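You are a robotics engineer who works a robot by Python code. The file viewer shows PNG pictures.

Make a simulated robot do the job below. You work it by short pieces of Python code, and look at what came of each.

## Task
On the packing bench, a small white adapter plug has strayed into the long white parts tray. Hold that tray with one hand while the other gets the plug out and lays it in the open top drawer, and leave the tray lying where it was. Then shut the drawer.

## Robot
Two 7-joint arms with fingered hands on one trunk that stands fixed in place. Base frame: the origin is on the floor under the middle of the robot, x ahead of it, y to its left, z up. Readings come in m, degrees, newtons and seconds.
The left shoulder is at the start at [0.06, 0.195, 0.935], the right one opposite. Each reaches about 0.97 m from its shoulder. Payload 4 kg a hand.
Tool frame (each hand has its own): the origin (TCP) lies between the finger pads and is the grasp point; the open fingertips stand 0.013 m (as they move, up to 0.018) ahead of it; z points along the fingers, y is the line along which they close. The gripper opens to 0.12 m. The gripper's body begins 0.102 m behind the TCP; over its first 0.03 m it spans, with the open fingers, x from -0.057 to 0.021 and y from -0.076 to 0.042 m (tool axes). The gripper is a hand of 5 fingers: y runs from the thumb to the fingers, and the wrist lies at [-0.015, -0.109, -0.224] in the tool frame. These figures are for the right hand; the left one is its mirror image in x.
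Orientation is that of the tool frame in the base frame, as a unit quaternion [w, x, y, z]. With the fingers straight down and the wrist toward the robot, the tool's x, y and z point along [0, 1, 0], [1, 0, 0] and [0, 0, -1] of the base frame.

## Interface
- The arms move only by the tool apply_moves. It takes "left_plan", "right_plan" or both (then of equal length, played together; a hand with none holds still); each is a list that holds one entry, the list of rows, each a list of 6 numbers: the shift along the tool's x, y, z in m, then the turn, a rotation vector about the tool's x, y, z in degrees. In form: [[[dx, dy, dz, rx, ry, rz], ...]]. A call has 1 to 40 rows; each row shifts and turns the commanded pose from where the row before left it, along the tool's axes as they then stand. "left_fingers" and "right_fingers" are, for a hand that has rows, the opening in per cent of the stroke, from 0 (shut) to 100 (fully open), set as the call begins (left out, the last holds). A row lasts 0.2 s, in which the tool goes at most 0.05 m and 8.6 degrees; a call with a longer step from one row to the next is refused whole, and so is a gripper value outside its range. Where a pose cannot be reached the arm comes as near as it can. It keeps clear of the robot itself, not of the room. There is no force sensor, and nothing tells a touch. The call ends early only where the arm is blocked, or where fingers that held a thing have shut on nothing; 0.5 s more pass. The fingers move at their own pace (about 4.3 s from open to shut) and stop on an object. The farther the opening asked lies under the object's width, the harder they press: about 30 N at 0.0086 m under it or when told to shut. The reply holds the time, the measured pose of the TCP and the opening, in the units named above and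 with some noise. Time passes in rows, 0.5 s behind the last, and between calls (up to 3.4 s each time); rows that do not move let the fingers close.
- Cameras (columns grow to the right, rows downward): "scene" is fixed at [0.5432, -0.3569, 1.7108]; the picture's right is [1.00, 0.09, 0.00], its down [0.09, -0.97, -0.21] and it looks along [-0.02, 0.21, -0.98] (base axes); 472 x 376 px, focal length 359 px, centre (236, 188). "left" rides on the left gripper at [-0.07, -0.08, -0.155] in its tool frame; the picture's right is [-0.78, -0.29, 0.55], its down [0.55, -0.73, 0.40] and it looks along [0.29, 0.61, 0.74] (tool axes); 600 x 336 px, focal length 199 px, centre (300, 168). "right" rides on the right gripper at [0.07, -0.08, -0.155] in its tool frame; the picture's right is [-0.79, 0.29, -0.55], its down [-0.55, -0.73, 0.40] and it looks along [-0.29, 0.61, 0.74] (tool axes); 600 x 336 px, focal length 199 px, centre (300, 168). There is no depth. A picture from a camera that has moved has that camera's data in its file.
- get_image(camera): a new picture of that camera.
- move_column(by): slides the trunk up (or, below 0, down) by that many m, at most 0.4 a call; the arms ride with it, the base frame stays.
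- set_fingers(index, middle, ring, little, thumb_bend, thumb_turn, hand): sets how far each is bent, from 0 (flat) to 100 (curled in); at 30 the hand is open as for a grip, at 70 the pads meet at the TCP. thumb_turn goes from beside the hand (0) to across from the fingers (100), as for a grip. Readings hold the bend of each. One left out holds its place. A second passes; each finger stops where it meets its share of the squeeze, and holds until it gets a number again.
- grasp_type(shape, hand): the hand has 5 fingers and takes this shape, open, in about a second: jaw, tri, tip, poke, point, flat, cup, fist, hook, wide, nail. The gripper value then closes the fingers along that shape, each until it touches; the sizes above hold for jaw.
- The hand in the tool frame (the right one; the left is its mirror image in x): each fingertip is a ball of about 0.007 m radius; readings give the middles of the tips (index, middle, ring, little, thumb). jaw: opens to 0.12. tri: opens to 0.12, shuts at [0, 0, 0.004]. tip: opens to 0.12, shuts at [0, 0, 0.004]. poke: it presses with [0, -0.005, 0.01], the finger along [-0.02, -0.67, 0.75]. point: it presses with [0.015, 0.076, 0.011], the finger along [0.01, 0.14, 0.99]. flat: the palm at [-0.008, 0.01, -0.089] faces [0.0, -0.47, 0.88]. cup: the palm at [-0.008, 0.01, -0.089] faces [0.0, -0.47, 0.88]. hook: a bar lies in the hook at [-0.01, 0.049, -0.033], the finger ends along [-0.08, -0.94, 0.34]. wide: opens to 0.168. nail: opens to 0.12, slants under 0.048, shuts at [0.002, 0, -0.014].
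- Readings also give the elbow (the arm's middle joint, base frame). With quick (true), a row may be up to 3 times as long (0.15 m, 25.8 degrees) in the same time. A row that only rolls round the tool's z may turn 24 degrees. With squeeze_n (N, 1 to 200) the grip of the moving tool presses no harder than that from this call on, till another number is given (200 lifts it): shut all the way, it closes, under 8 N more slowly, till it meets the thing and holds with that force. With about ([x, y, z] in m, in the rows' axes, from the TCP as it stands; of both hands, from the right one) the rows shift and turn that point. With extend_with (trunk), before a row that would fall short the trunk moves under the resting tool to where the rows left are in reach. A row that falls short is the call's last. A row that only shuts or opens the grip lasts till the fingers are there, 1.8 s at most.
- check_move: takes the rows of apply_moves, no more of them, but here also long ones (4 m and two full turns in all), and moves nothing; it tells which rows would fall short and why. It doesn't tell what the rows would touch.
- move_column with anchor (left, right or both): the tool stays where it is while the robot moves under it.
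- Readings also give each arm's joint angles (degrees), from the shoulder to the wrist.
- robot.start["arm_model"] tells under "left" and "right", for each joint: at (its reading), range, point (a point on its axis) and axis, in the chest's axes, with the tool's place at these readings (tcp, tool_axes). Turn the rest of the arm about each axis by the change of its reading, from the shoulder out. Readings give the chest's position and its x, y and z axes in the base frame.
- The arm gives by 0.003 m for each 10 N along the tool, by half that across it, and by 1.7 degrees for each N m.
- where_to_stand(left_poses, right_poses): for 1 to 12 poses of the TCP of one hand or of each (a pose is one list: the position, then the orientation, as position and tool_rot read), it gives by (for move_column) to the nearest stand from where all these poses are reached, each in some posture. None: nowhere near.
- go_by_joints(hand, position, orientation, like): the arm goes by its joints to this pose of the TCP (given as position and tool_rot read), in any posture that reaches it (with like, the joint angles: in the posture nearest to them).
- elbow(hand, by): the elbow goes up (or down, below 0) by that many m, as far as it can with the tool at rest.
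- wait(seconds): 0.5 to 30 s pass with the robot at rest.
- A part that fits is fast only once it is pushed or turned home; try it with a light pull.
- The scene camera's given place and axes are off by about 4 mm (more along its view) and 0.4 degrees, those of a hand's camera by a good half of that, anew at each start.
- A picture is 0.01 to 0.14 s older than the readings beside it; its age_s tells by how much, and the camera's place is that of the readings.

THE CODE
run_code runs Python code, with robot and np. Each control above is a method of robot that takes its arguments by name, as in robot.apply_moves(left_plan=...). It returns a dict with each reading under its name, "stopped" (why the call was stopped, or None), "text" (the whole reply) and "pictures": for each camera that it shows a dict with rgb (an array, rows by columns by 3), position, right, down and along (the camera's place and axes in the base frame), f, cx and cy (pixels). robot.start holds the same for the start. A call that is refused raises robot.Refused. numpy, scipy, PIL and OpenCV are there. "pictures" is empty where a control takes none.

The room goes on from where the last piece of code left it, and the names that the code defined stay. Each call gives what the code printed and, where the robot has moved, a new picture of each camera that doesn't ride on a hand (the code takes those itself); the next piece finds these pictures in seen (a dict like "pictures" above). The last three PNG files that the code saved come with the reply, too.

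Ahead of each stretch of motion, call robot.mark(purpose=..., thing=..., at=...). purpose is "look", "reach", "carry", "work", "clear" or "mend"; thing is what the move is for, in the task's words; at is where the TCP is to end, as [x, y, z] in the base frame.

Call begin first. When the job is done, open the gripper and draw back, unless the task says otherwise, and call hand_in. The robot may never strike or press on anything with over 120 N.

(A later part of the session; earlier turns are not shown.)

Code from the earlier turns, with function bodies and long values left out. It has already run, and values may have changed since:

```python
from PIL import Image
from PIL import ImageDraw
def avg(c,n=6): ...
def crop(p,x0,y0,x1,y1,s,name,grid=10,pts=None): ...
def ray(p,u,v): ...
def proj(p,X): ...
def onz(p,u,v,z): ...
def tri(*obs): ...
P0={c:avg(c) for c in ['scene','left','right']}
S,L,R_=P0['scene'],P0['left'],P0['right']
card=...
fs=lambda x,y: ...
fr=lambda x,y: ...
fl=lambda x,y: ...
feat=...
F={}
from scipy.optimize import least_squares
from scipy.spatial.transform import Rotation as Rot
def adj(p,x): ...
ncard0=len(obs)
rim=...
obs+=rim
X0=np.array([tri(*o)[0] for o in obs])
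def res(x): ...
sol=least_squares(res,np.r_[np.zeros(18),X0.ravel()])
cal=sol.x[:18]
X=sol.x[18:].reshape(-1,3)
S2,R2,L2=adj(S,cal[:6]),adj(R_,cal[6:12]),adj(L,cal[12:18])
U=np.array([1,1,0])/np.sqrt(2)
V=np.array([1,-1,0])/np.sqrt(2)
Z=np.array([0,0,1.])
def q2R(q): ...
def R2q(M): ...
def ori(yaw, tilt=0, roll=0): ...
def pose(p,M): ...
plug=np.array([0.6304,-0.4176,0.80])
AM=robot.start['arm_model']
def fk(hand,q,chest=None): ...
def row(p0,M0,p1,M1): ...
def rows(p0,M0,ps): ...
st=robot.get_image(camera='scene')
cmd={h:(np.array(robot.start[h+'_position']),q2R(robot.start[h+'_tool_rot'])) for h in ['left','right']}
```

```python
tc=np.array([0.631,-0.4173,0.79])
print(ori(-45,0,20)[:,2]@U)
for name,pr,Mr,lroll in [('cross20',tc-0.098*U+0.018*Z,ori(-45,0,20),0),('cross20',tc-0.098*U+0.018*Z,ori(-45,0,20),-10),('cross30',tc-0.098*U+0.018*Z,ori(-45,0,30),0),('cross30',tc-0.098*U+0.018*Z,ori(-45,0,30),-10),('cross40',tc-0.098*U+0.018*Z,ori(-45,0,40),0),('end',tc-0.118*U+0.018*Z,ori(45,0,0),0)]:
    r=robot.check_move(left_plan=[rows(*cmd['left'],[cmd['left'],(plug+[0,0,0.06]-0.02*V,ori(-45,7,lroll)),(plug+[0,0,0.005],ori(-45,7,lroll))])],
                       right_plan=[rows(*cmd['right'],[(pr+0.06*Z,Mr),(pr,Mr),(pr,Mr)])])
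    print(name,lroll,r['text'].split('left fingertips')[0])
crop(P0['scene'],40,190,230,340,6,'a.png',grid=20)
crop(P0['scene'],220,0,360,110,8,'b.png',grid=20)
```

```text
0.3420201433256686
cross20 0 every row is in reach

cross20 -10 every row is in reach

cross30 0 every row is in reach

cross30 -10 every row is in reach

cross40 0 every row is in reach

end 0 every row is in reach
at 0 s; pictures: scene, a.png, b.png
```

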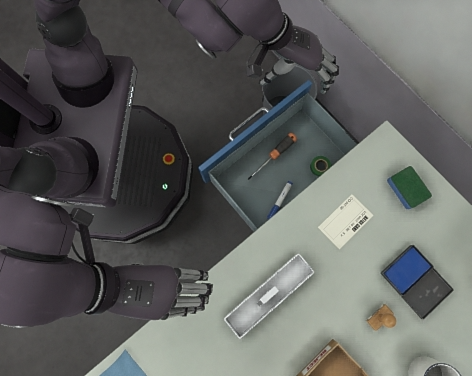

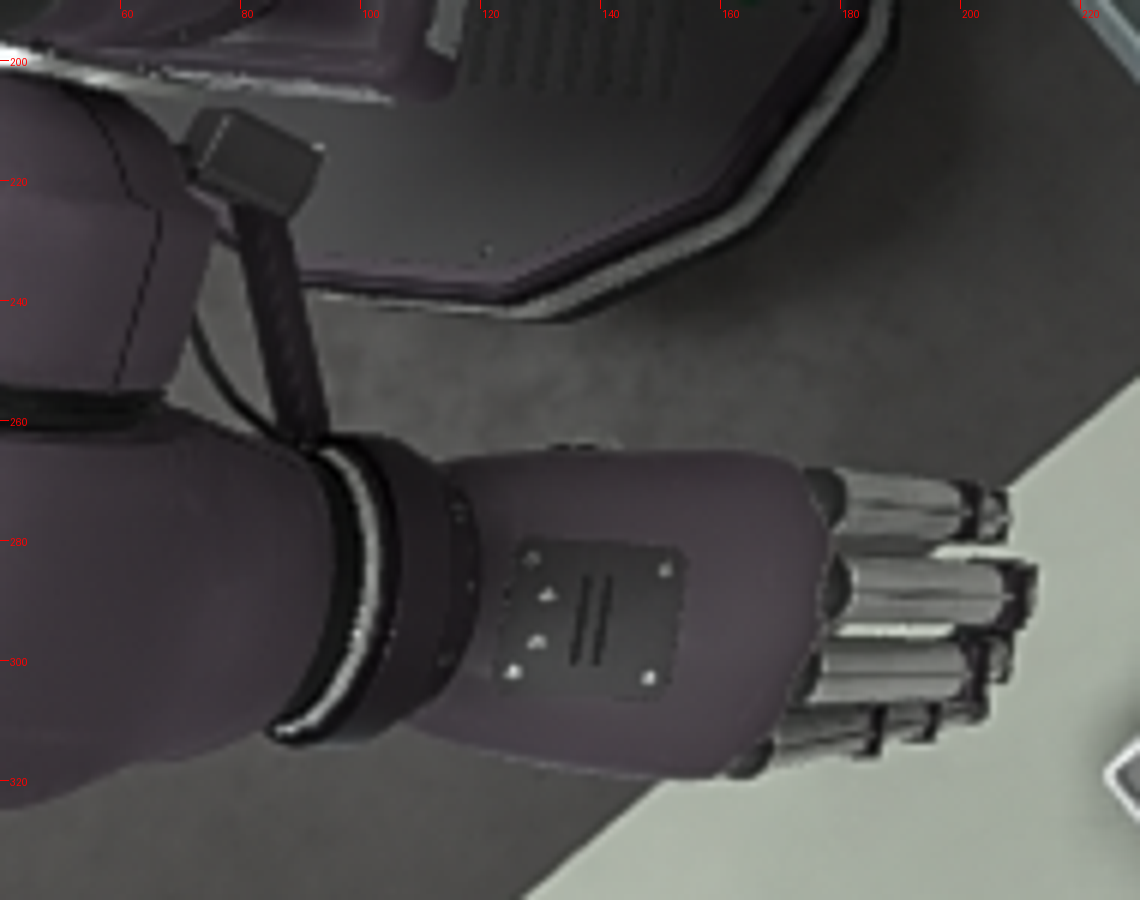

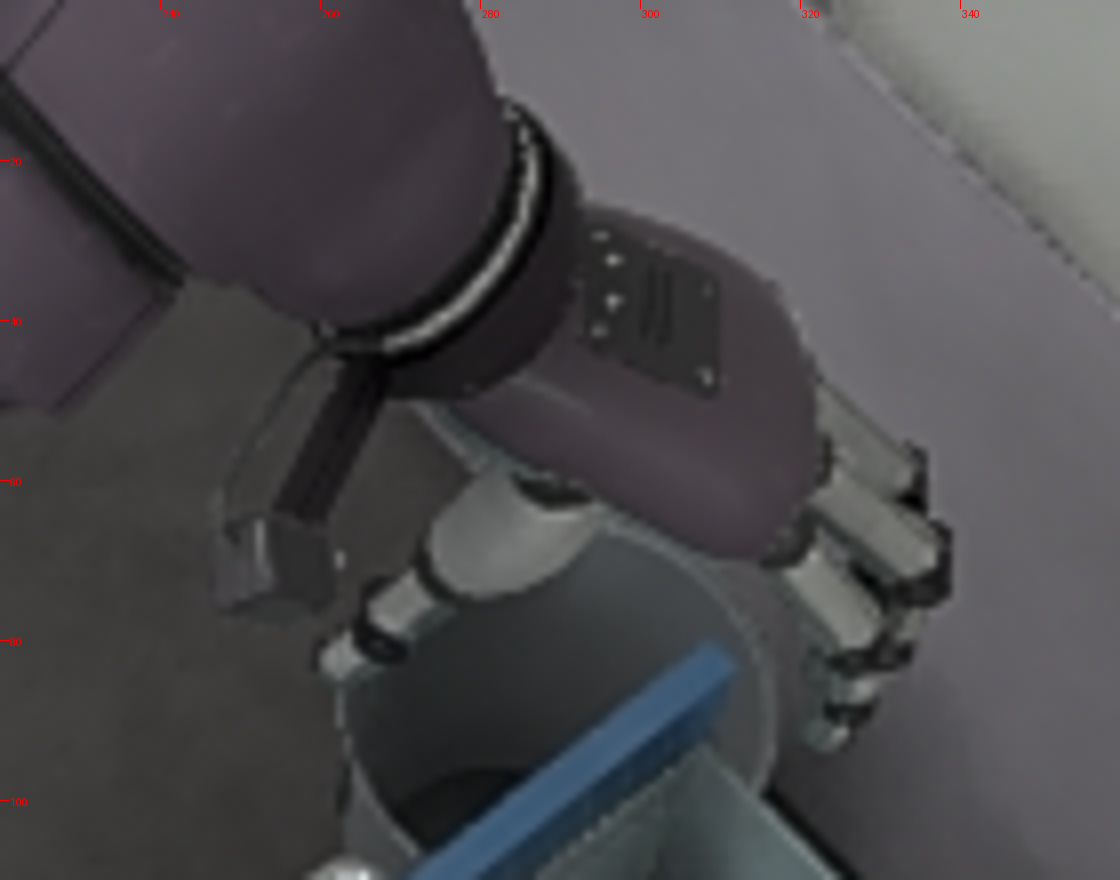

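```python
from scipy.spatial.transform import Slerp
def ease(n):
    t=np.arange(1,n+1)/n; return 0.35*t+0.65*(3*t**2-2*t**3)
def path(a,b,n,via=None):
    (p0,M0),(p1,M1)=a,b; sl=Slerp([0,1],Rot.from_matrix([M0,M1])); out=[]
    C=[np.array(p0)]+[np.array(v) for v in (via or [])]+[np.array(p1)]
    for s in np.clip(ease(n),0,1):
        c=list(C)
        while len(c)>1: c=[(1-s)*c[i]+s*c[i+1] for i in range(len(c)-1)]
        out.append((c[0],sl(s).as_matrix()))
    return out
def uvz(p,o=None):
    d=np.array(p)-(tc*[1,1,0] if o is None else o); return np.array([d@U,d@V,d[2]]).round(4)
def show(r):
    print('stopped',r['stopped'],'t',r['time'])
    for h in ['left','right']:
        p=np.array(r[h+'_position']);M=q2R(r[h+'_tool_rot'])
        print(h,p,'uvz',uvz(p),'err',uvz(p,cmd[h][0]),np.degrees(Rot.from_matrix(cmd[h][1].T@M).as_rotvec()).round(1),'w',r[h+'_gripper_width'],r[h+'_bend'],r[h+'_joint angles'])
        print('   tips uvz',[uvz(p+M@np.array(t)).tolist() for t in r[h+'_fingertips']])
    print('chest',r['chest position'])
def go(left=None,right=None,**kw):
    global last
    a={}
    if left: a['left_plan']=[rows(*cmd['left'],left)]
    if right: a['right_plan']=[rows(*cmd['right'],right)]
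    r=robot.apply_moves(**a,**kw)
    if left: cmd['left']=(np.array(left[-1][0]),left[-1][1])
    if right: cmd['right']=(np.array(right[-1][0]),right[-1][1])
    last=r; show(r); return r
def pic(c,n=5,name=None,s=2):
    p=avg(c,n)
    if name:
        im=Image.fromarray(p['rgb']); im.resize((im.width*s,im.height*s),Image.LANCZOS).save(name)
    return p
Mr=ori(-45,0,25); pr=tc-0.098*U+0.019*Z
Ml=ori(-45,8,-10)
pl_pre=np.array([0.6304,-0.4176,0.86])-0.010*V+0.005*U
pr_pre=pr+0.045*Z-0.005*U
lp=path(cmd['left'],(pl_pre,Ml),15,via=[[0.61,-0.33,0.96]])
rp=path(cmd['right'],(pr_pre,Mr),15,via=[pr_pre+0.13*Z-0.04*U])
print(robot.check_move(left_plan=[rows(*cmd['left'],lp)],right_plan=[rows(*cmd['right'],rp)])['text'])
print('cam gap',[round(float(np.linalg.norm(a[0]+a[1]@[-0.07,-0.08,-0.155]-b[0]-b[1]@[0.07,-0.08,-0.155])),3) for a,b in zip(lp,rp)])
robot.mark(purpose='reach',thing='long white parts tray',at=pr_pre.tolist())
r=robot.grasp_type(shape='tri',hand='right')
r=robot.grasp_type(shape='tip',hand='left'); print(r['left_fingertips'],r['right_fingertips'])
r=go(left=lp,right=rp,left_fingers=20,right_fingers=68)
print(r['text'])
P1={c:pic(c,5,c+'.png') for c in ['left','right']}
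```

```text
every row is in reach
left fingertips at the last pose, as now bent (base frame): [[0.669, -0.458, 0.867], [0.681, -0.447, 0.864], [0.694, -0.435, 0.866], [0.706, -0.421, 0.881], [0.579, -0.36, 0.85]]
right fingertips at the last pose, as now bent (base frame): [[0.609, -0.531, 0.853], [0.598, -0.542, 0.846], [0.587, -0.555, 0.843], [0.572, -0.571, 0.853], [0.51, -0.441, 0.853]]
cam gap [0.351, 0.328, 0.299, 0.268, 0.237, 0.206, 0.177, 0.152, 0.13, 0.113, 0.1, 0.09, 0.083, 0.078, 0.076]
[[-0.0001, 0.0665, 0.005], [0.0081, -0.0068, -0.0537], [0.0238, -0.0107, -0.0596], [0.0377, -0.0119, -0.0672], [0.0002, -0.067, 0.0004]] [[0.0085, 0.0675, 0.005], [-0.0088, 0.0668, 0.0052], [-0.0235, -0.0109, -0.0656], [-0.0364, -0.0108, -0.0733], [-0.0007, -0.0669, 0.0007]]
stopped None t 6.2
left [ 0.6262 -0.4061  0.8616] uvz [ 0.0045 -0.0113  0.8616] err [ 0.0002 -0.0011  0.0016] [-0.2  0.3 -0.2] w 0.0218 [62.0, 93.0, 95.0, 96.0, 63.0, 100.0] [-37.7, 72.9, 26.7, 48.6, -48.0, 35.5, 26.0]
   tips uvz [[0.0034, 0.008, 0.86], [0.0218, -0.0265, 0.9145], [0.0395, -0.0298, 0.92], [0.0533, -0.0307, 0.925], [0.0035, -0.0306, 0.8557]]
right [ 0.5564 -0.4898  0.8545] uvz [-0.104  -0.0015  0.8545] err [-0.001  -0.0015  0.0005] [-0.1  0.2 -0.1] w 0.0805 [43.0, 43.0, 95.0, 96.0, 43.0, 99.0] [14.1, 6.5, -13.8, 117.5, -32.7, 4.8, 49.8]
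   tips uvz [[-0.0944, 0.046, 0.8531], [-0.1106, 0.0464, 0.846], [-0.1542, -0.0116, 0.9041], [-0.1682, -0.0123, 0.9053], [-0.1023, -0.0503, 0.8517]]
chest [0.0023, -0.0024, 0.9348]
time: 6.2
left_position: [0.6262, -0.4061, 0.8616]
left_tool_rot: [0.098, 0.92, 0.377, -0.051]
left_gripper_width: 0.0218
left_shape: tip
left_bend: [62.0, 93.0, 95.0, 96.0, 63.0, 100.0]
left_fingertips: [[-0.0005, 0.0189, 0.0045], [0.0079, -0.0074, -0.0567], [0.0243, -0.0099, -0.0655], [0.0371, -0.01, -0.0728], [-0.0004, -0.0199, 0.0032]]
left_joint angles: [-37.7, 72.9, 26.7, 48.6, -48.0, 35.5, 26.0]
left_elbow: [0.3235, 0.0086, 1.0787]
right_position: [0.5564, -0.4898, 0.8545]
right_tool_rot: [-0.083, 0.901, 0.374, 0.202]
right_gripper_width: 0.0805
right_shape: tri
right_bend: [43.0, 43.0, 95.0, 96.0, 43.0, 99.0]
right_fingertips: [[0.008, 0.0475, 0.0054], [-0.0096, 0.0479, 0.0049], [-0.0242, -0.0101, -0.0663], [-0.0364, -0.0108, -0.0733], [0.0005, -0.0488, 0.0032]]
right_joint angles: [14.1, 6.5, -13.8, 117.5, -32.7, 4.8, 49.8]
right_elbow: [0.1319, -0.3391, 1.2495]
left joints allow a turn about the tool's z of: [20.0, -40.0]
right joints allow a turn about the tool's z of: [0.0, 0.0]
trunk travel left (down, up): [-0.357, 0.233]
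chest position: [0.0023, -0.0024, 0.9348]
chest axes: [[1.0, 0.0, -0.0018], [0.0, 1.0, 0.0019], [0.0018, -0.0019, 1.0]]
at 6 s; pictures: scene, left.png, right.png
```

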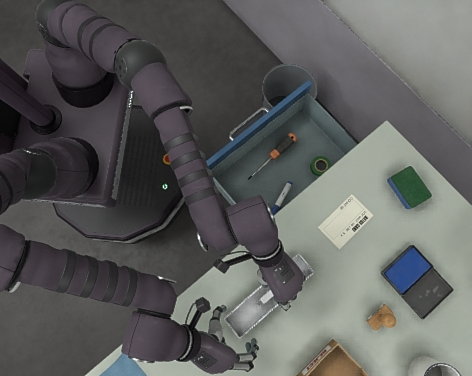

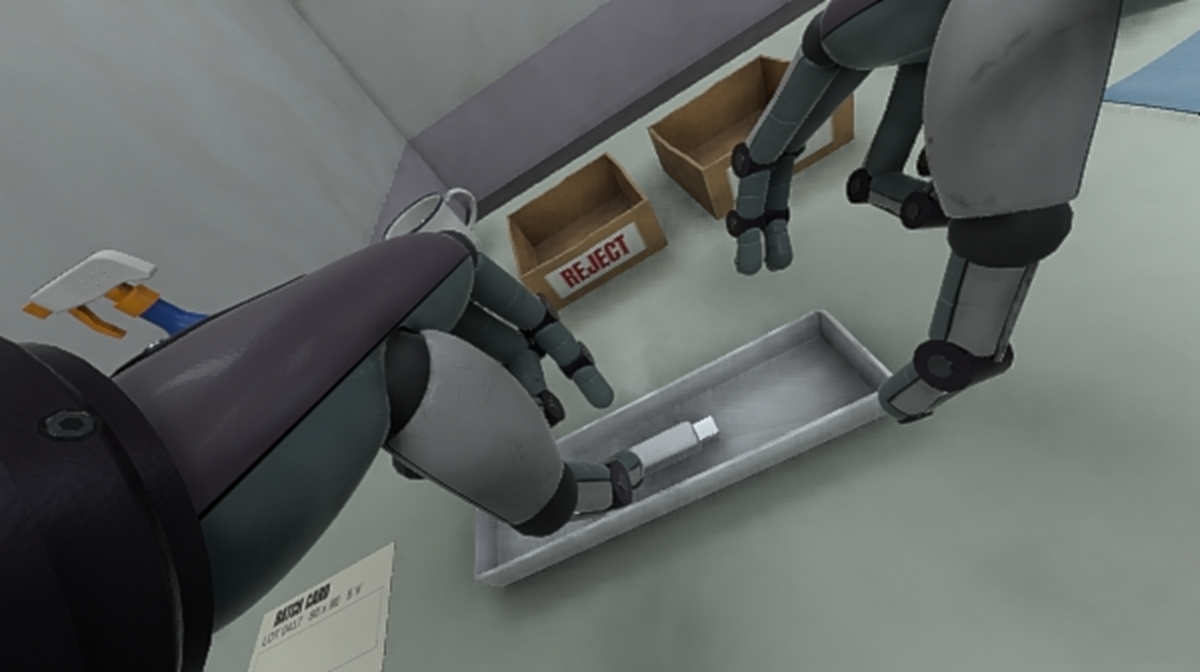

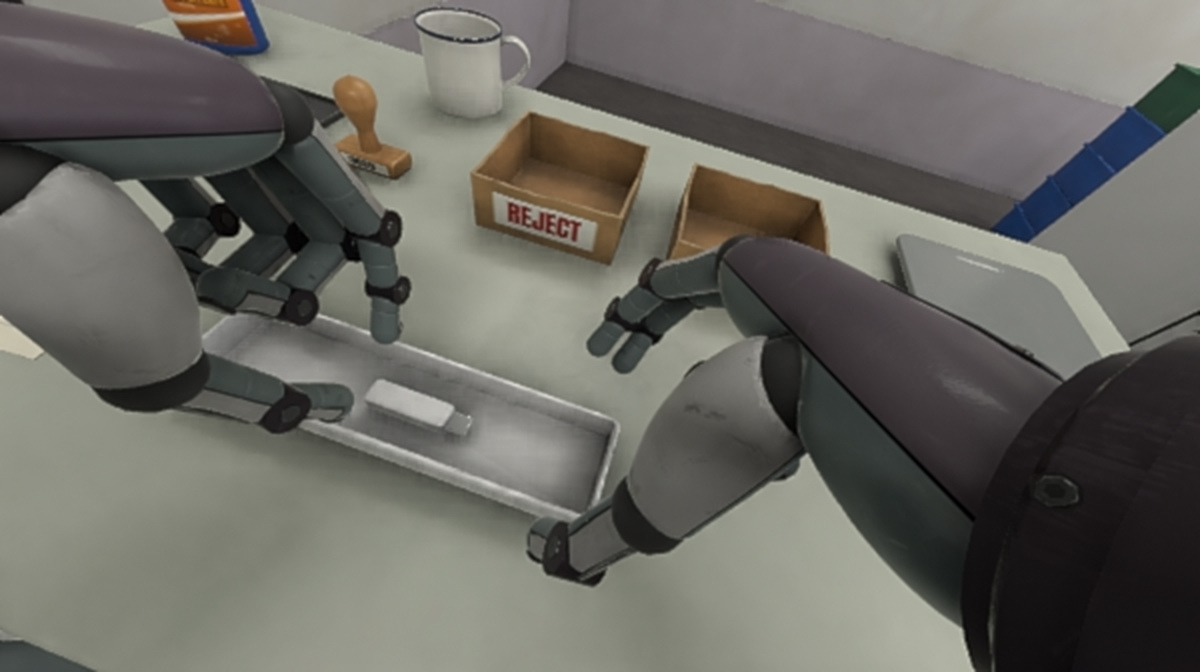

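```python
import cv2
L1,R1=P1['left'],P1['right']; S1=pic('scene')
for p in (L1,R1): print({k:v for k,v in p.items() if k!='rgb'})
crop(R1,165,170,255,235,12,'a.png')
crop(L1,295,190,385,260,12,'b.png')
def rect(p,o,a,b,ra,rb,res,name=None,grid=0.01):
    A,B=np.meshgrid(np.arange(ra[0],ra[1],res),np.arange(rb[1],rb[0],-res))
    X=np.array(o)+A[...,None]*a+B[...,None]*b-p['position']; z=X@p['along']
    u=p['cx']+p['f']*(X@p['right'])/z-0.5; v=p['cy']+p['f']*(X@p['down'])/z-0.5
    im=Image.fromarray(cv2.remap(p['rgb'],u.astype(np.float32),v.astype(np.float32),cv2.INTER_CUBIC))
    d=ImageDraw.Draw(im,'RGBA')
    for g in np.arange(np.ceil(ra[0]/grid),ra[1]/grid):
        x=(g*grid-ra[0])/res; d.line([(x,0),(x,im.height)],fill=(255,0,0,60)); d.text((x+2,2),'%d'%round(g*grid*1000),fill='red')
    for g in np.arange(np.ceil(rb[0]/grid),rb[1]/grid):
        y=(rb[1]-g*grid)/res; d.line([(0,y),(im.width,y)],fill=(255,0,0,60)); d.text((2,y+1),'%d'%round(g*grid*1000),fill='red')
    if name: im.save(name)
    return im
pl=np.array(last['left_position']);M=q2R(last['left_tool_rot'])
rect(R1,pl,M[:,1],-M[:,2],(-0.08,0.07),(-0.03,0.09),0.00015,'c.png')
```

```text
{'position': array([ 0.5243, -0.3634,  1.0118]), 'right': array([-0.7751, -0.4515, -0.4421]), 'down': array([-0.1341,  0.8012, -0.5832]), 'along': array([ 0.6175, -0.3928, -0.6815]), 'f': 199.1, 'cx': 300.0, 'cy': 168.0, 'age_s': 0.021}
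{'position': array([ 0.4975, -0.4339,  1.026 ]), 'right': array([-0.4609, -0.8727,  0.1612]), 'down': array([-0.7505,  0.2866, -0.5954]), 'along': array([ 0.4734, -0.3954, -0.7871]), 'f': 199.1, 'cx': 300.0, 'cy': 168.0, 'age_s': 0.043}
at 6 s; pictures: a.png, b.png, c.png
```

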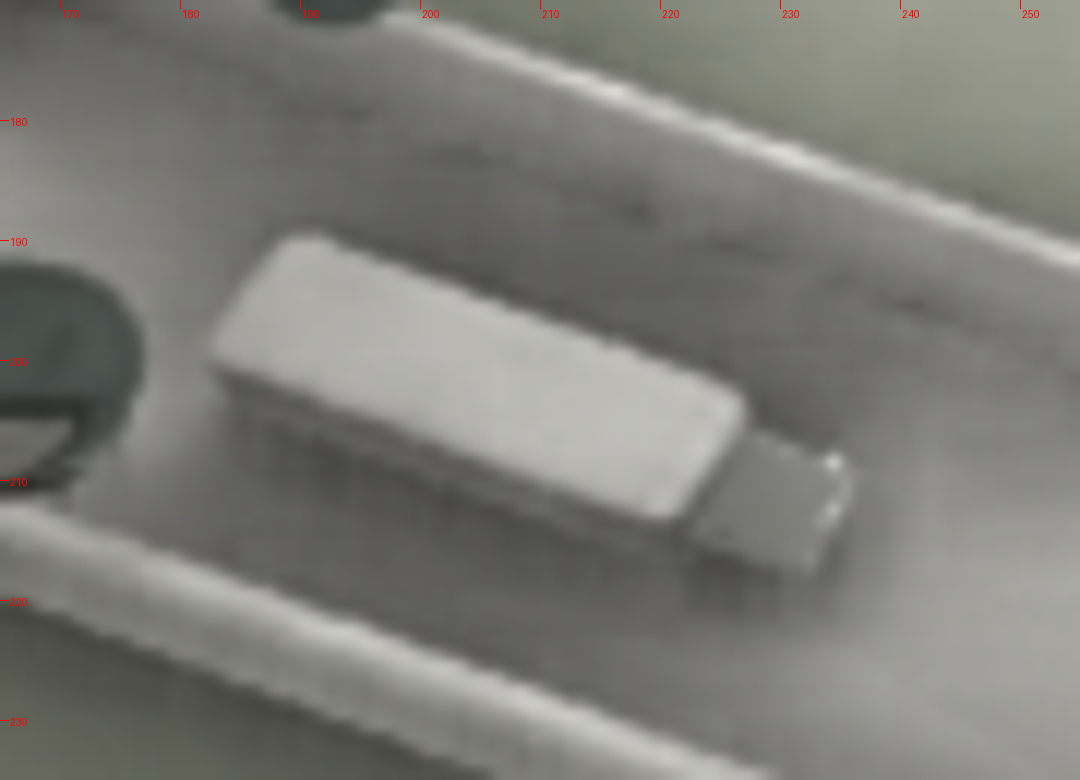

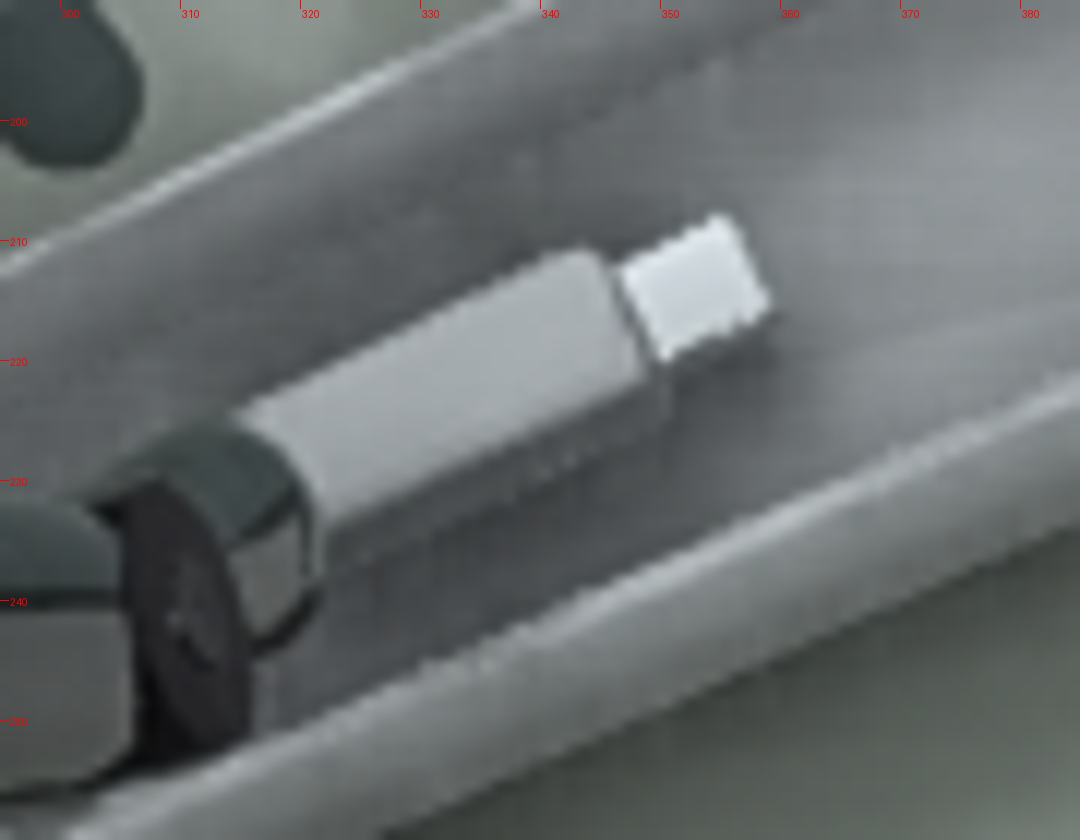

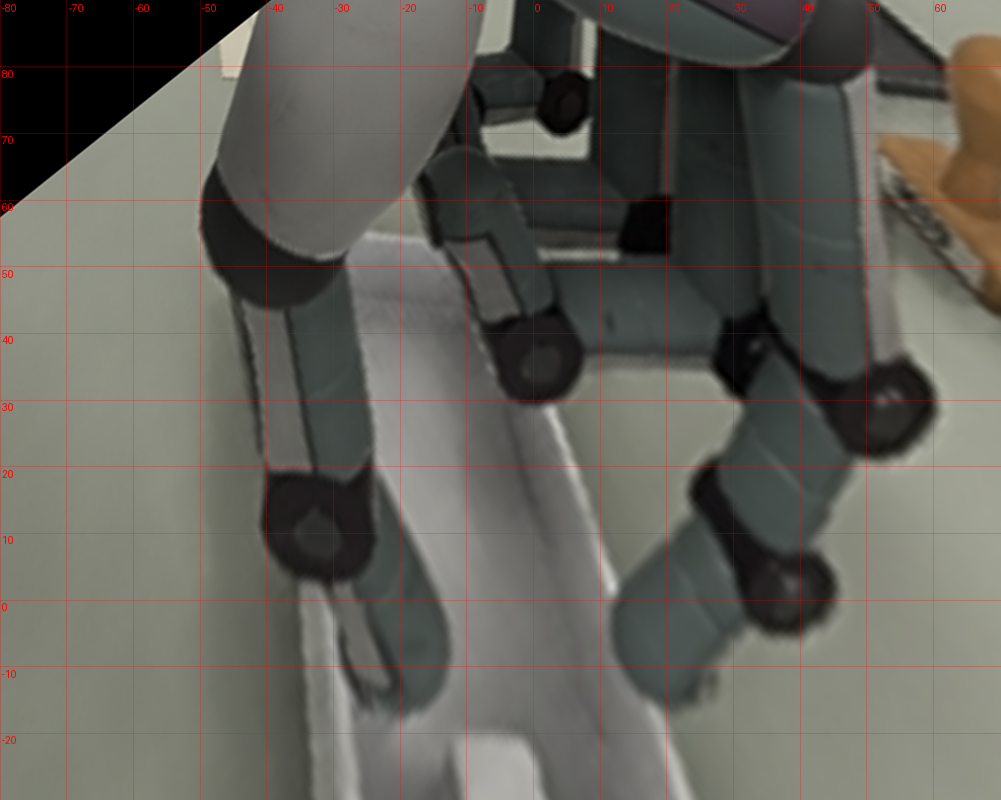

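```python
crop(R1,265,190,325,270,12,'a.png')
crop(L1,385,145,460,220,12,'b.png')
crop(L1,228,245,290,305,12,'c.png')
```

```text
at 6 s; pictures: a.png, b.png, c.png
```

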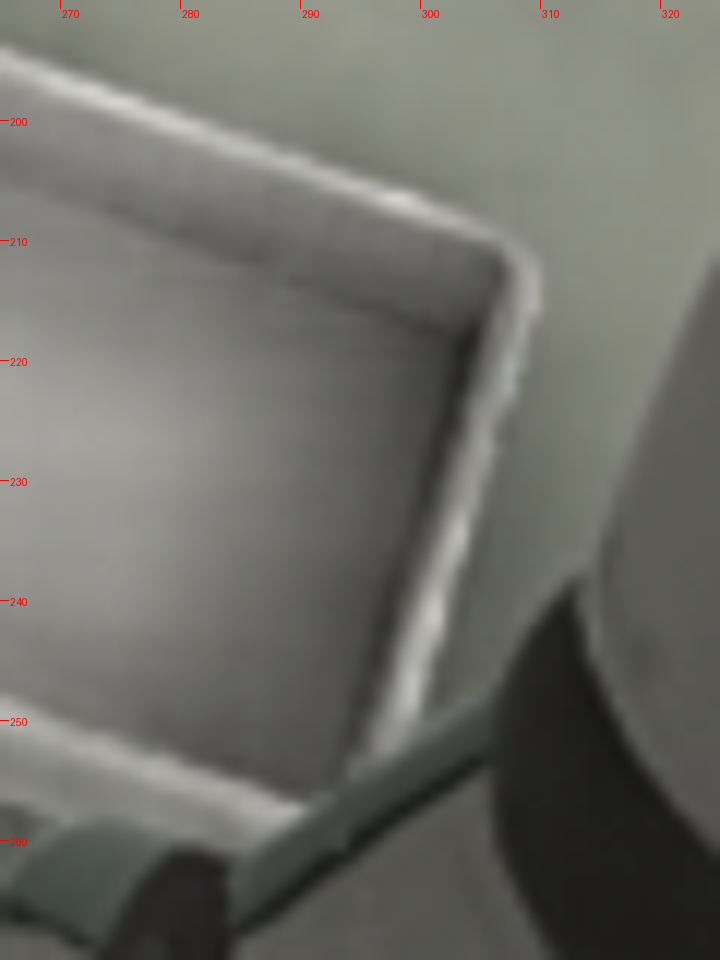

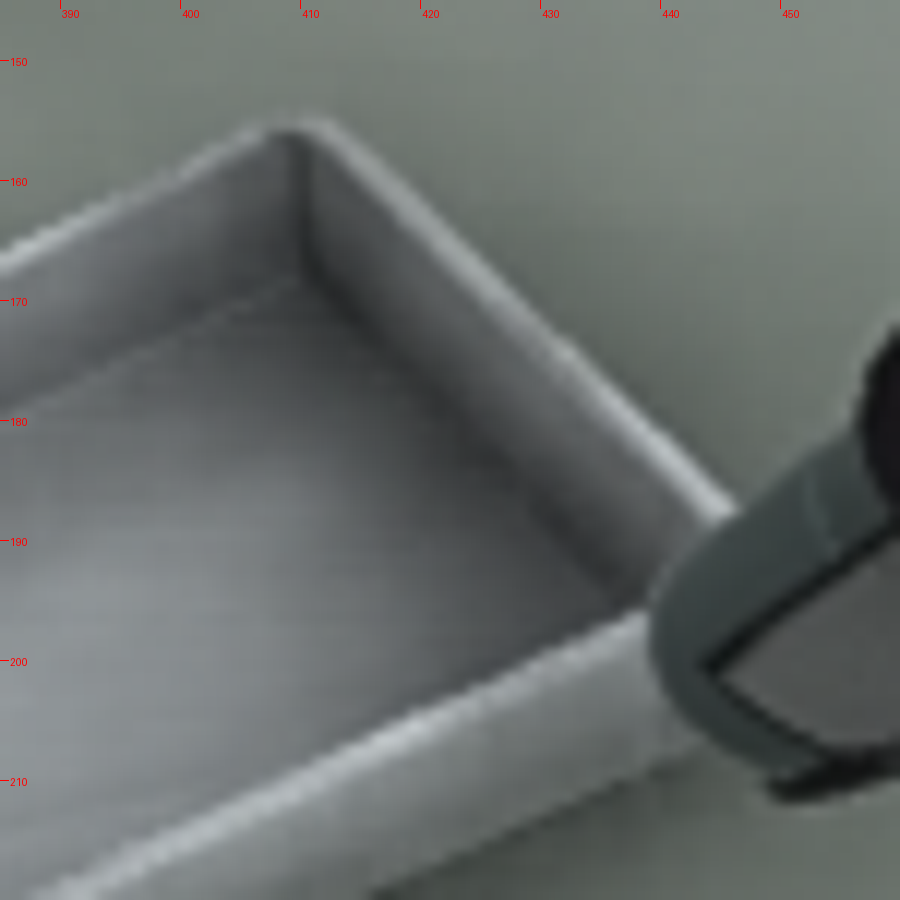

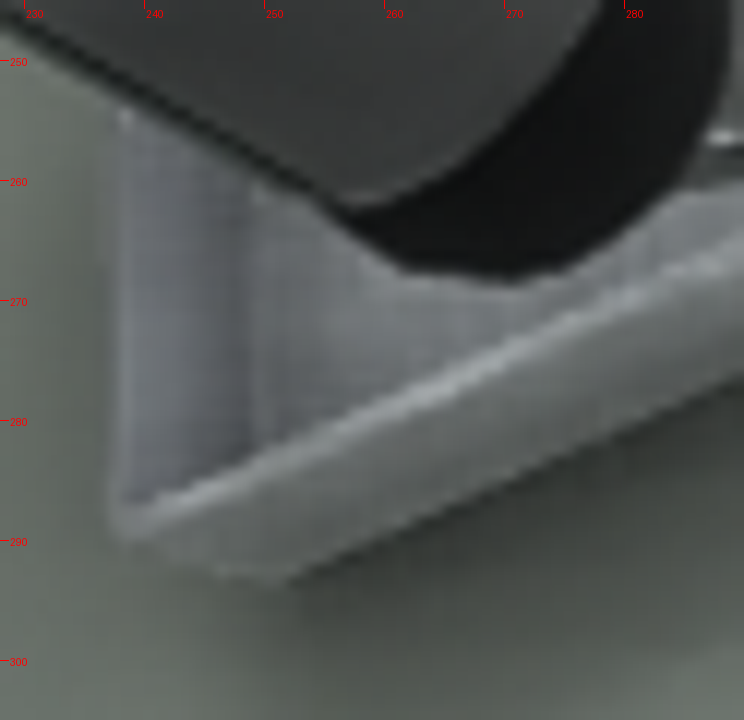

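```python
rd1=last
def tips(r,h):
    p=np.array(r[h+'_position']);M=q2R(r[h+'_tool_rot']); return [p+M@np.array(t) for t in r[h+'_fingertips']]
T=tips(rd1,'left')+tips(rd1,'right')
crop(R1,90,95,220,225,8,'a.png',pts=T)
crop(L1,250,100,410,265,7,'b.png',pts=T)
crop(R1,255,120,375,300,6,'c.png',pts=T)
```

```text
at 6 s; pictures: a.png, b.png, c.png
```

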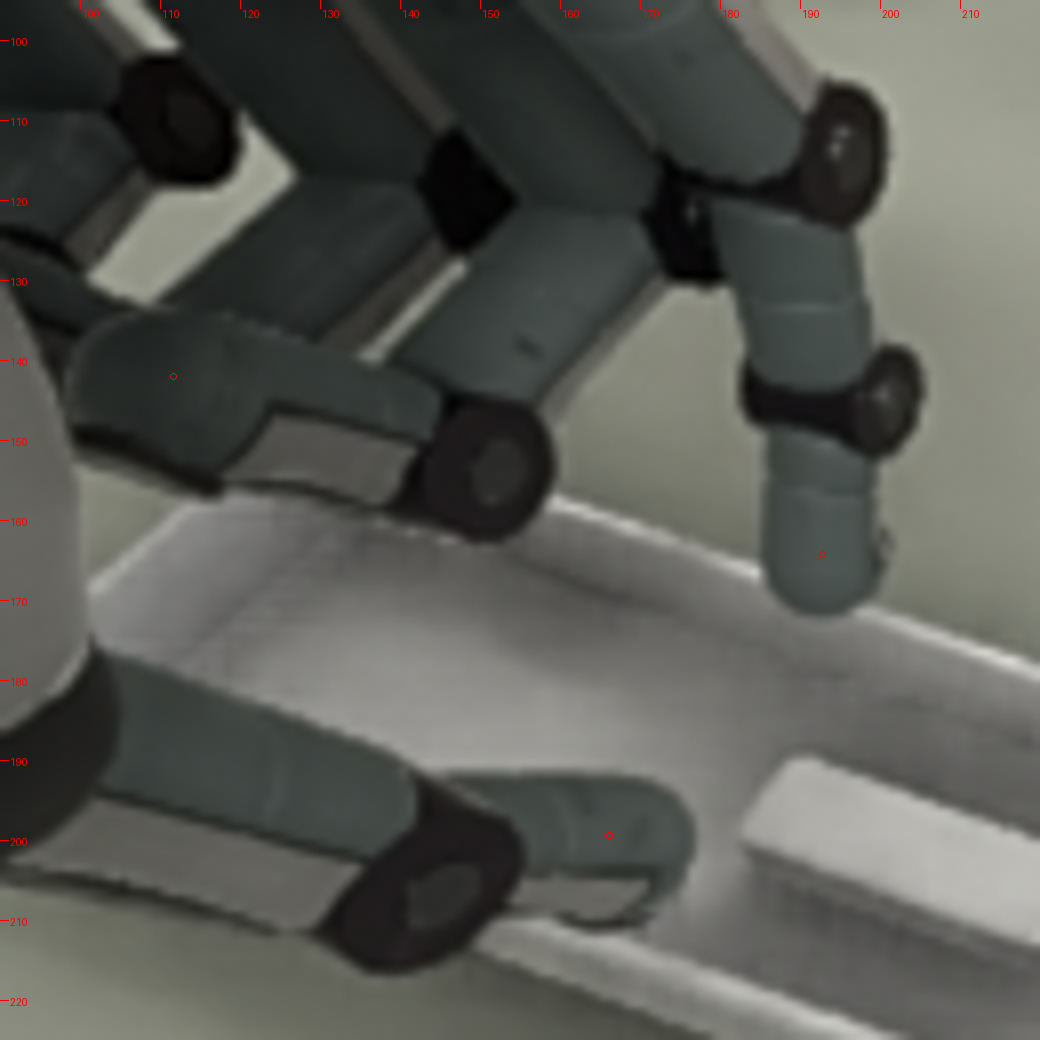

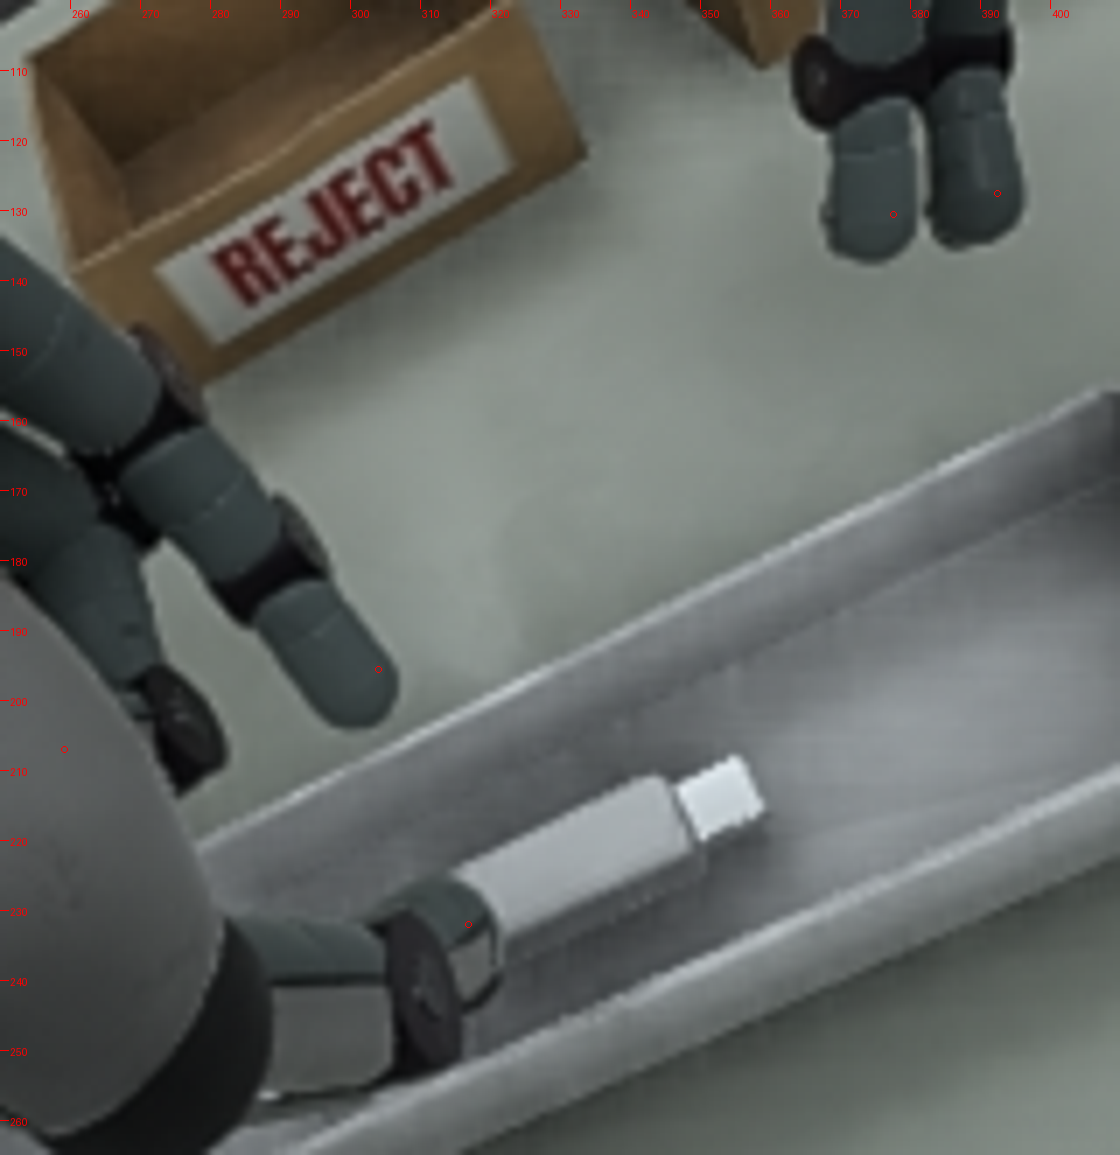

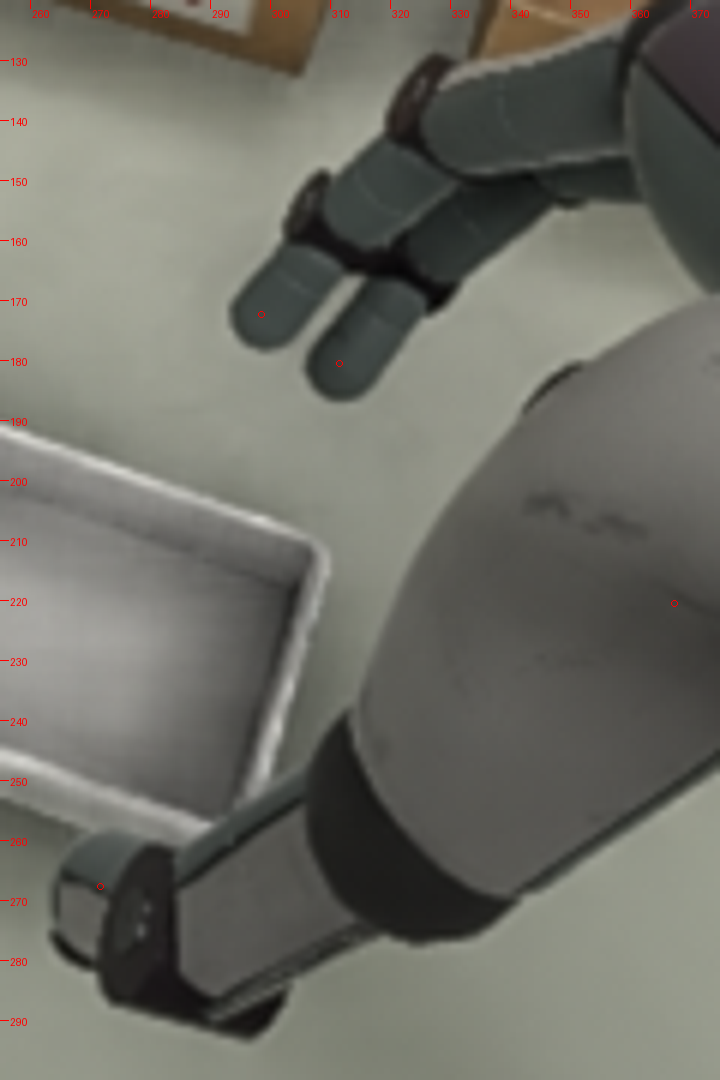

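```python
def adjc(p,x):
    B=np.c_[p['right'],p['down'],p['along']]
    return adj(p,np.r_[B@x[:3],B@x[3:6]])
camof={id(S):0,id(S1):0,id(R_):1,id(R1):1,id(L):2,id(L1):2}
allp=[S,S1,R_,R1,L,L1]
free=[v for k,v in feat.items() if k not in('floor left','handle l','handle r','bench corner')]
flat=[[(S,*s),(R_,*r),(L,*l)] for s,r,l in card]+[feat['bench corner']]
flat[2].append((L1,197.3,270.8))
free+=[[(L1,250+473/7,100+76/7),(R1,299,111.5)]][:0]
TL,TR=tips(rd1,'left'),tips(rd1,'right'); TL0,TR0=tips(robot.start,'left'),tips(robot.start,'right')
known=[(TL[0],R1,192.4,164.4),(TL[4],R1,167.3,200),(TR[0],R1,299.3,172.2),(TR[1],R1,312,180.6),(TL[0],L1,300.3,197.2),(TR[0],L1,374.2,130.8),(TR[1],L1,389.3,128.6),(TL[4],L1,313,232.8),(TR0[0],R_,306,160.8)]
names=['tu','tv','tyaw','hl','hw','zr','zf','zb','pu0','pu1','pu2','pv','pyaw','pw','cw','ph']
x0=[0,0,0,0.118,0.028,0.813,0.793,0.79,0.024,-0.024,-0.036,0,0,0.008,0.006,0.009]
def W(u,v,z): return tc*[1,1,0]+u*U+v*V+z*Z
def model(m):
    tr=lambda a,b,z:W(m['tu']+a-b*m['tyaw'],m['tv']+b+a*m['tyaw'],z)
    pg=lambda a,b,z:W(a-b*m['pyaw'],m['pv']+b+a*m['pyaw'],z)
    hl,hw,zr,zf,zb=[m[k] for k in ['hl','hw','zr','zf','zb']]; t=0.0012
    zt=zf+m['ph']; zc=zf+m['ph']/2+0.0022
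    pts=[(tr(hl,-hw,zr),rim[0]+[(L1,238.3,288.8)]),(tr(hl,hw,zr),rim[1]),(tr(-hl,hw,zr),rim[2]+[(L1,410,154.2),(R1,309.7,210.8)]),(tr(-hl,-hw,zr),rim[3]),
     (tr(-hl+t,hw-t,zf),[(L1,410.3,168.2),(R1,304,218.2)]),
     (pg(m['pu0'],-m['pw'],zt),[(S,275,286),(R_,269.8,165),(R1,181.3,199.7)]),(pg(m['pu0'],m['pw'],zt),[(S,278.8,290.5),(R_,274,164.8),(R1,189.3,188.5)]),
     (pg(m['pu1'],-m['pw'],zt),[(S,259.7,299.5),(R_,275.3,182.5),(R1,221,214),(L1,349.2,221.3)]),(pg(m['pu1'],m['pw'],zt),[(S,263.7,304),(R_,280,181.5),(R1,228,202.8),(L1,344,209.6)]),
     (pg(m['pu2'],-m['cw'],zc),[(L1,359.4,215.4),(R1,232.6,217.8)]),(pg(m['pu2'],m['cw'],zc),[(L1,355.3,207.5),(R1,237,209)])]
    lines=[(tr(hl,hw,zr),tr(-hl,hw,zr),[(R1,215.8,177.6),(R1,230,182.7),(R1,274,198.5),(R1,298,206.5),(L1,323.3,198.3),(L1,309,205.2),(L1,386,166.5)]),
     (tr(hl,-hw,zr),tr(-hl,-hw,zr),[(R1,192,222.5),(R1,212,230.0),(R1,277,253.6),(L1,358.3,233.8),(L1,419,205.5),(L1,264,277.7)]),
     (tr(hl,hw-t,zf),tr(-hl,hw-t,zf),[(R1,285,211.5),(R1,242,195.7),(R1,218.5,187.7),(L1,388,178.5),(L1,400,172.8)]),
     (tr(hl,-hw-t,zb),tr(-hl,-hw-t,zb),[(R1,165,219.3),(R1,205,234.8),(L1,327,260),(L1,385,233.8),(L1,416,220),(L1,253,293),(L1,290,276.2)]),
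     (pg(0.02,-m['pw'],zf),pg(-0.02,-m['pw'],zf),[(L1,340,229.3),(L1,327,235.6),(R1,205,211.7),(R1,218,216.3)])]
    return pts,lines
nf,nl=len(free),len(flat)
def res2(x):
    cams={id(p):adjc(p,x[6*camof[id(p)]:6*camof[id(p)]+6]) for p in allp}
    m=dict(zip(names,x[18:34])); Xf=x[34:34+3*nf].reshape(-1,3); Xl=x[34+3*nf:].reshape(-1,2); r=[]
    pts,lines=model(m)
    pts=pts+list(zip(Xf,free))+[(np.r_[a,m['zb']+0.0004],o) for a,o in zip(Xl,flat)]
    for Xi,o in pts:
        for p,u,v in o: r+=list((proj(cams[id(p)],Xi)-[u,v])/0.45)
    for Xi,p,u,v in known: r+=list((proj(cams[id(p)],Xi)-[u,v])/0.6)
    for a,b,o in lines:
        for p,u,v in o:
            A,B=proj(cams[id(p)],a),proj(cams[id(p)],b); d=(B-A)/np.linalg.norm(B-A); e=np.array([u,v])-A; r.append((d[0]*e[1]-d[1]*e[0])/0.45)
    r+=list(x[:3]/0.004)+list(x[3:6]/np.radians(0.3))
    for i in (6,12): r+=list(x[i:i+3]/0.002)+list(x[i+3:i+6]/np.radians(0.2))
    return np.array(r)
xi=np.r_[np.zeros(18),x0,np.array([tri(*o)[0] for o in free]).ravel(),np.array([tri(*o)[0][:2] for o in flat]).ravel()]
sol=least_squares(res2,xi,loss='soft_l1',x_scale=0.001)
sd=np.sqrt(np.diag(np.linalg.inv(sol.jac.T@sol.jac)))
CAL=sol.x[:18].reshape(3,6); print(sol.cost,len(sol.fun),np.abs(sol.fun).max(),CAL)
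mm=dict(zip(names,sol.x[18:34]))
for k,a,s in zip(names,sol.x[18:34],sd[18:34]): print(k,round(a,4),round(s,4))
cS=lambda p:adjc(p,CAL[0]); cR=lambda p:adjc(p,CAL[1]); cL=lambda p:adjc(p,CAL[2])
# finger joints of the left hand in its tool frame
pl=np.array(rd1['left_position']);M=q2R(rd1['left_tool_rot'])
for k,a,b in [('idx DIP',(90+828/8,95+385/8),(250+268/7,100+560/7)),('idx PIP',(90+770/8,95+140/8),(250+135/7,100+405/7)),('thumb IP',(90+400/8,95+858/8),(250+375/7,100+995/7))]:
    X,e=tri((cR(R1),*a),(cL(L1),*b)); print(k,M.T@(X-pl),e)
```

```text
39.06692609760504 225 2.760894427402718 [[ 0.0023 -0.0012  0.001   0.0048 -0.0032  0.0003]
 [-0.001   0.      0.0012  0.      0.0004  0.0038]
 [ 0.0029 -0.0007 -0.0003  0.0016  0.0025  0.0021]]
tu -0.0011 0.0005
tv -0.0015 0.0006
tyaw 0.001 0.0023
hl 0.1177 0.0004
hw 0.0283 0.0002
zr 0.8142 0.0011
zf 0.7927 0.0013
zb 0.7907 0.0012
pu0 0.0233 0.0007
pu1 -0.0257 0.0004
pu2 -0.0382 0.0004
pv -0.0006 0.0007
pyaw 0.0014 0.0081
pw 0.0074 0.0002
cw 0.0055 0.0003
ph 0.0111 0.0011
idx DIP [-0.0013  0.0327 -0.0115] [0.0002, 0.0002]
idx PIP [-0.0049  0.0422 -0.0408] [0.0003, 0.0003]
thumb IP [ 0.0001 -0.0305 -0.0173] [0.0003, 0.0003]
at 6 s; pictures: none, as the robot has not moved
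```

```python
Ml=ori(-132,0,40)
pg=W(-0.0074,-0.003,0.803)
sh=fk('left',last['left_joint angles'],last['chest position'])[2][1]
print('wrist dist',np.linalg.norm(pg+Ml@[0.015,-0.109,-0.224]-sh),'now',np.linalg.norm(pl+M@[0.015,-0.109,-0.224]-sh))
pl_pre=pg+0.030*Z
pr=W(-0.100,0.0005,0.8087)
n=17
lp=path(cmd['left'],(pl_pre,Ml),n,via=[W(0.003,-0.012,0.86)])
rp=path(cmd['right'],(pr,Mr),8); rp+= [rp[-1]]*(n-8)
ck=robot.check_move(left_plan=[rows(*cmd['left'],lp)],right_plan=[rows(*cmd['right'],rp)])['text'];print(ck)
print('max turn',np.linalg.norm(np.array(rows(*cmd['left'],lp))[:,3:],axis=1).max())
print('wrist',[round(float(np.linalg.norm(a[0]+a[1]@[0.015,-0.109,-0.224]-sh)),3) for a in lp])
gap=[round(float(np.linalg.norm(a[0]+a[1]@[-0.07,-0.08,-0.155]-b[0]-b[1]@[0.07,-0.08,-0.155])),3) for a,b in zip(lp,rp)];print('cam gap',gap)
print('lowest tip',min(min((a[0]+a[1]@[0,s*0.05,0.005])[2] for s in(1,-1)) for a in lp))
if ck.startswith('every') and min(gap)>0.07:
    robot.mark(purpose='reach',thing='long white parts tray',at=pr.tolist())
    r=go(left=lp,right=rp,left_fingers=68)
    P2={c:pic(c,5,c+'.png') for c in ['left','right']}
```

```text
wrist dist 0.6981704241967499 now 0.6962143899430377
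every row is in reach
left fingertips at the last pose, as now bent (base frame): [[0.613, -0.436, 0.83], [0.606, -0.394, 0.882], [0.612, -0.396, 0.9], [0.616, -0.399, 0.914], [0.638, -0.407, 0.831]]
right fingertips at the last pose, as now bent (base frame): [[0.6, -0.515, 0.808], [0.589, -0.525, 0.801], [0.517, -0.515, 0.859], [0.506, -0.525, 0.86], [0.525, -0.452, 0.807]]
max turn 7.391907126492317
wrist [0.697, 0.695, 0.693, 0.691, 0.689, 0.688, 0.687, 0.686, 0.687, 0.688, 0.689, 0.691, 0.693, 0.695, 0.698, 0.7, 0.701]
cam gap [0.078, 0.081, 0.085, 0.091, 0.099, 0.108, 0.117, 0.128, 0.138, 0.149, 0.16, 0.169, 0.178, 0.185, 0.191, 0.196, 0.199]
lowest tip 0.8291697777844051
stopped None t 10.2
left [ 0.6217 -0.4191  0.8356] uvz [-0.0078 -0.0053  0.8356] err [-0.0004 -0.0023  0.0026] [-0.   0.1  0. ] w 0.0812 [43.0, 93.0, 95.0, 96.0, 43.0, 100.0] [-21.7, 85.9, 69.2, 48.9, -55.9, 48.4, -86.0]
   tips uvz [[-0.0553, 0.0003, 0.8312], [-0.002, -0.0361, 0.8841], [0.0008, -0.0294, 0.9014], [0.0012, -0.0243, 0.9152], [0.0416, -0.0054, 0.8333]]
right [ 0.5583 -0.4879  0.8103] uvz [-0.1013 -0.0015  0.8103] err [-0.0013 -0.002   0.0016] [-0.1  0.2 -0.1] w 0.0805 [43.0, 43.0, 95.0, 96.0, 43.0, 99.0] [6.6, 12.2, -24.3, 119.1, -31.6, -3.0, 49.9]
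   tips uvz [[-0.0917, 0.046, 0.8089], [-0.1079, 0.0464, 0.8018], [-0.1515, -0.0116, 0.8599], [-0.1655, -0.0123, 0.8611], [-0.0996, -0.0503, 0.8075]]
chest [0.0026, -0.0023, 0.9343]
at 10 s; pictures: scene, left.png, right.png
```

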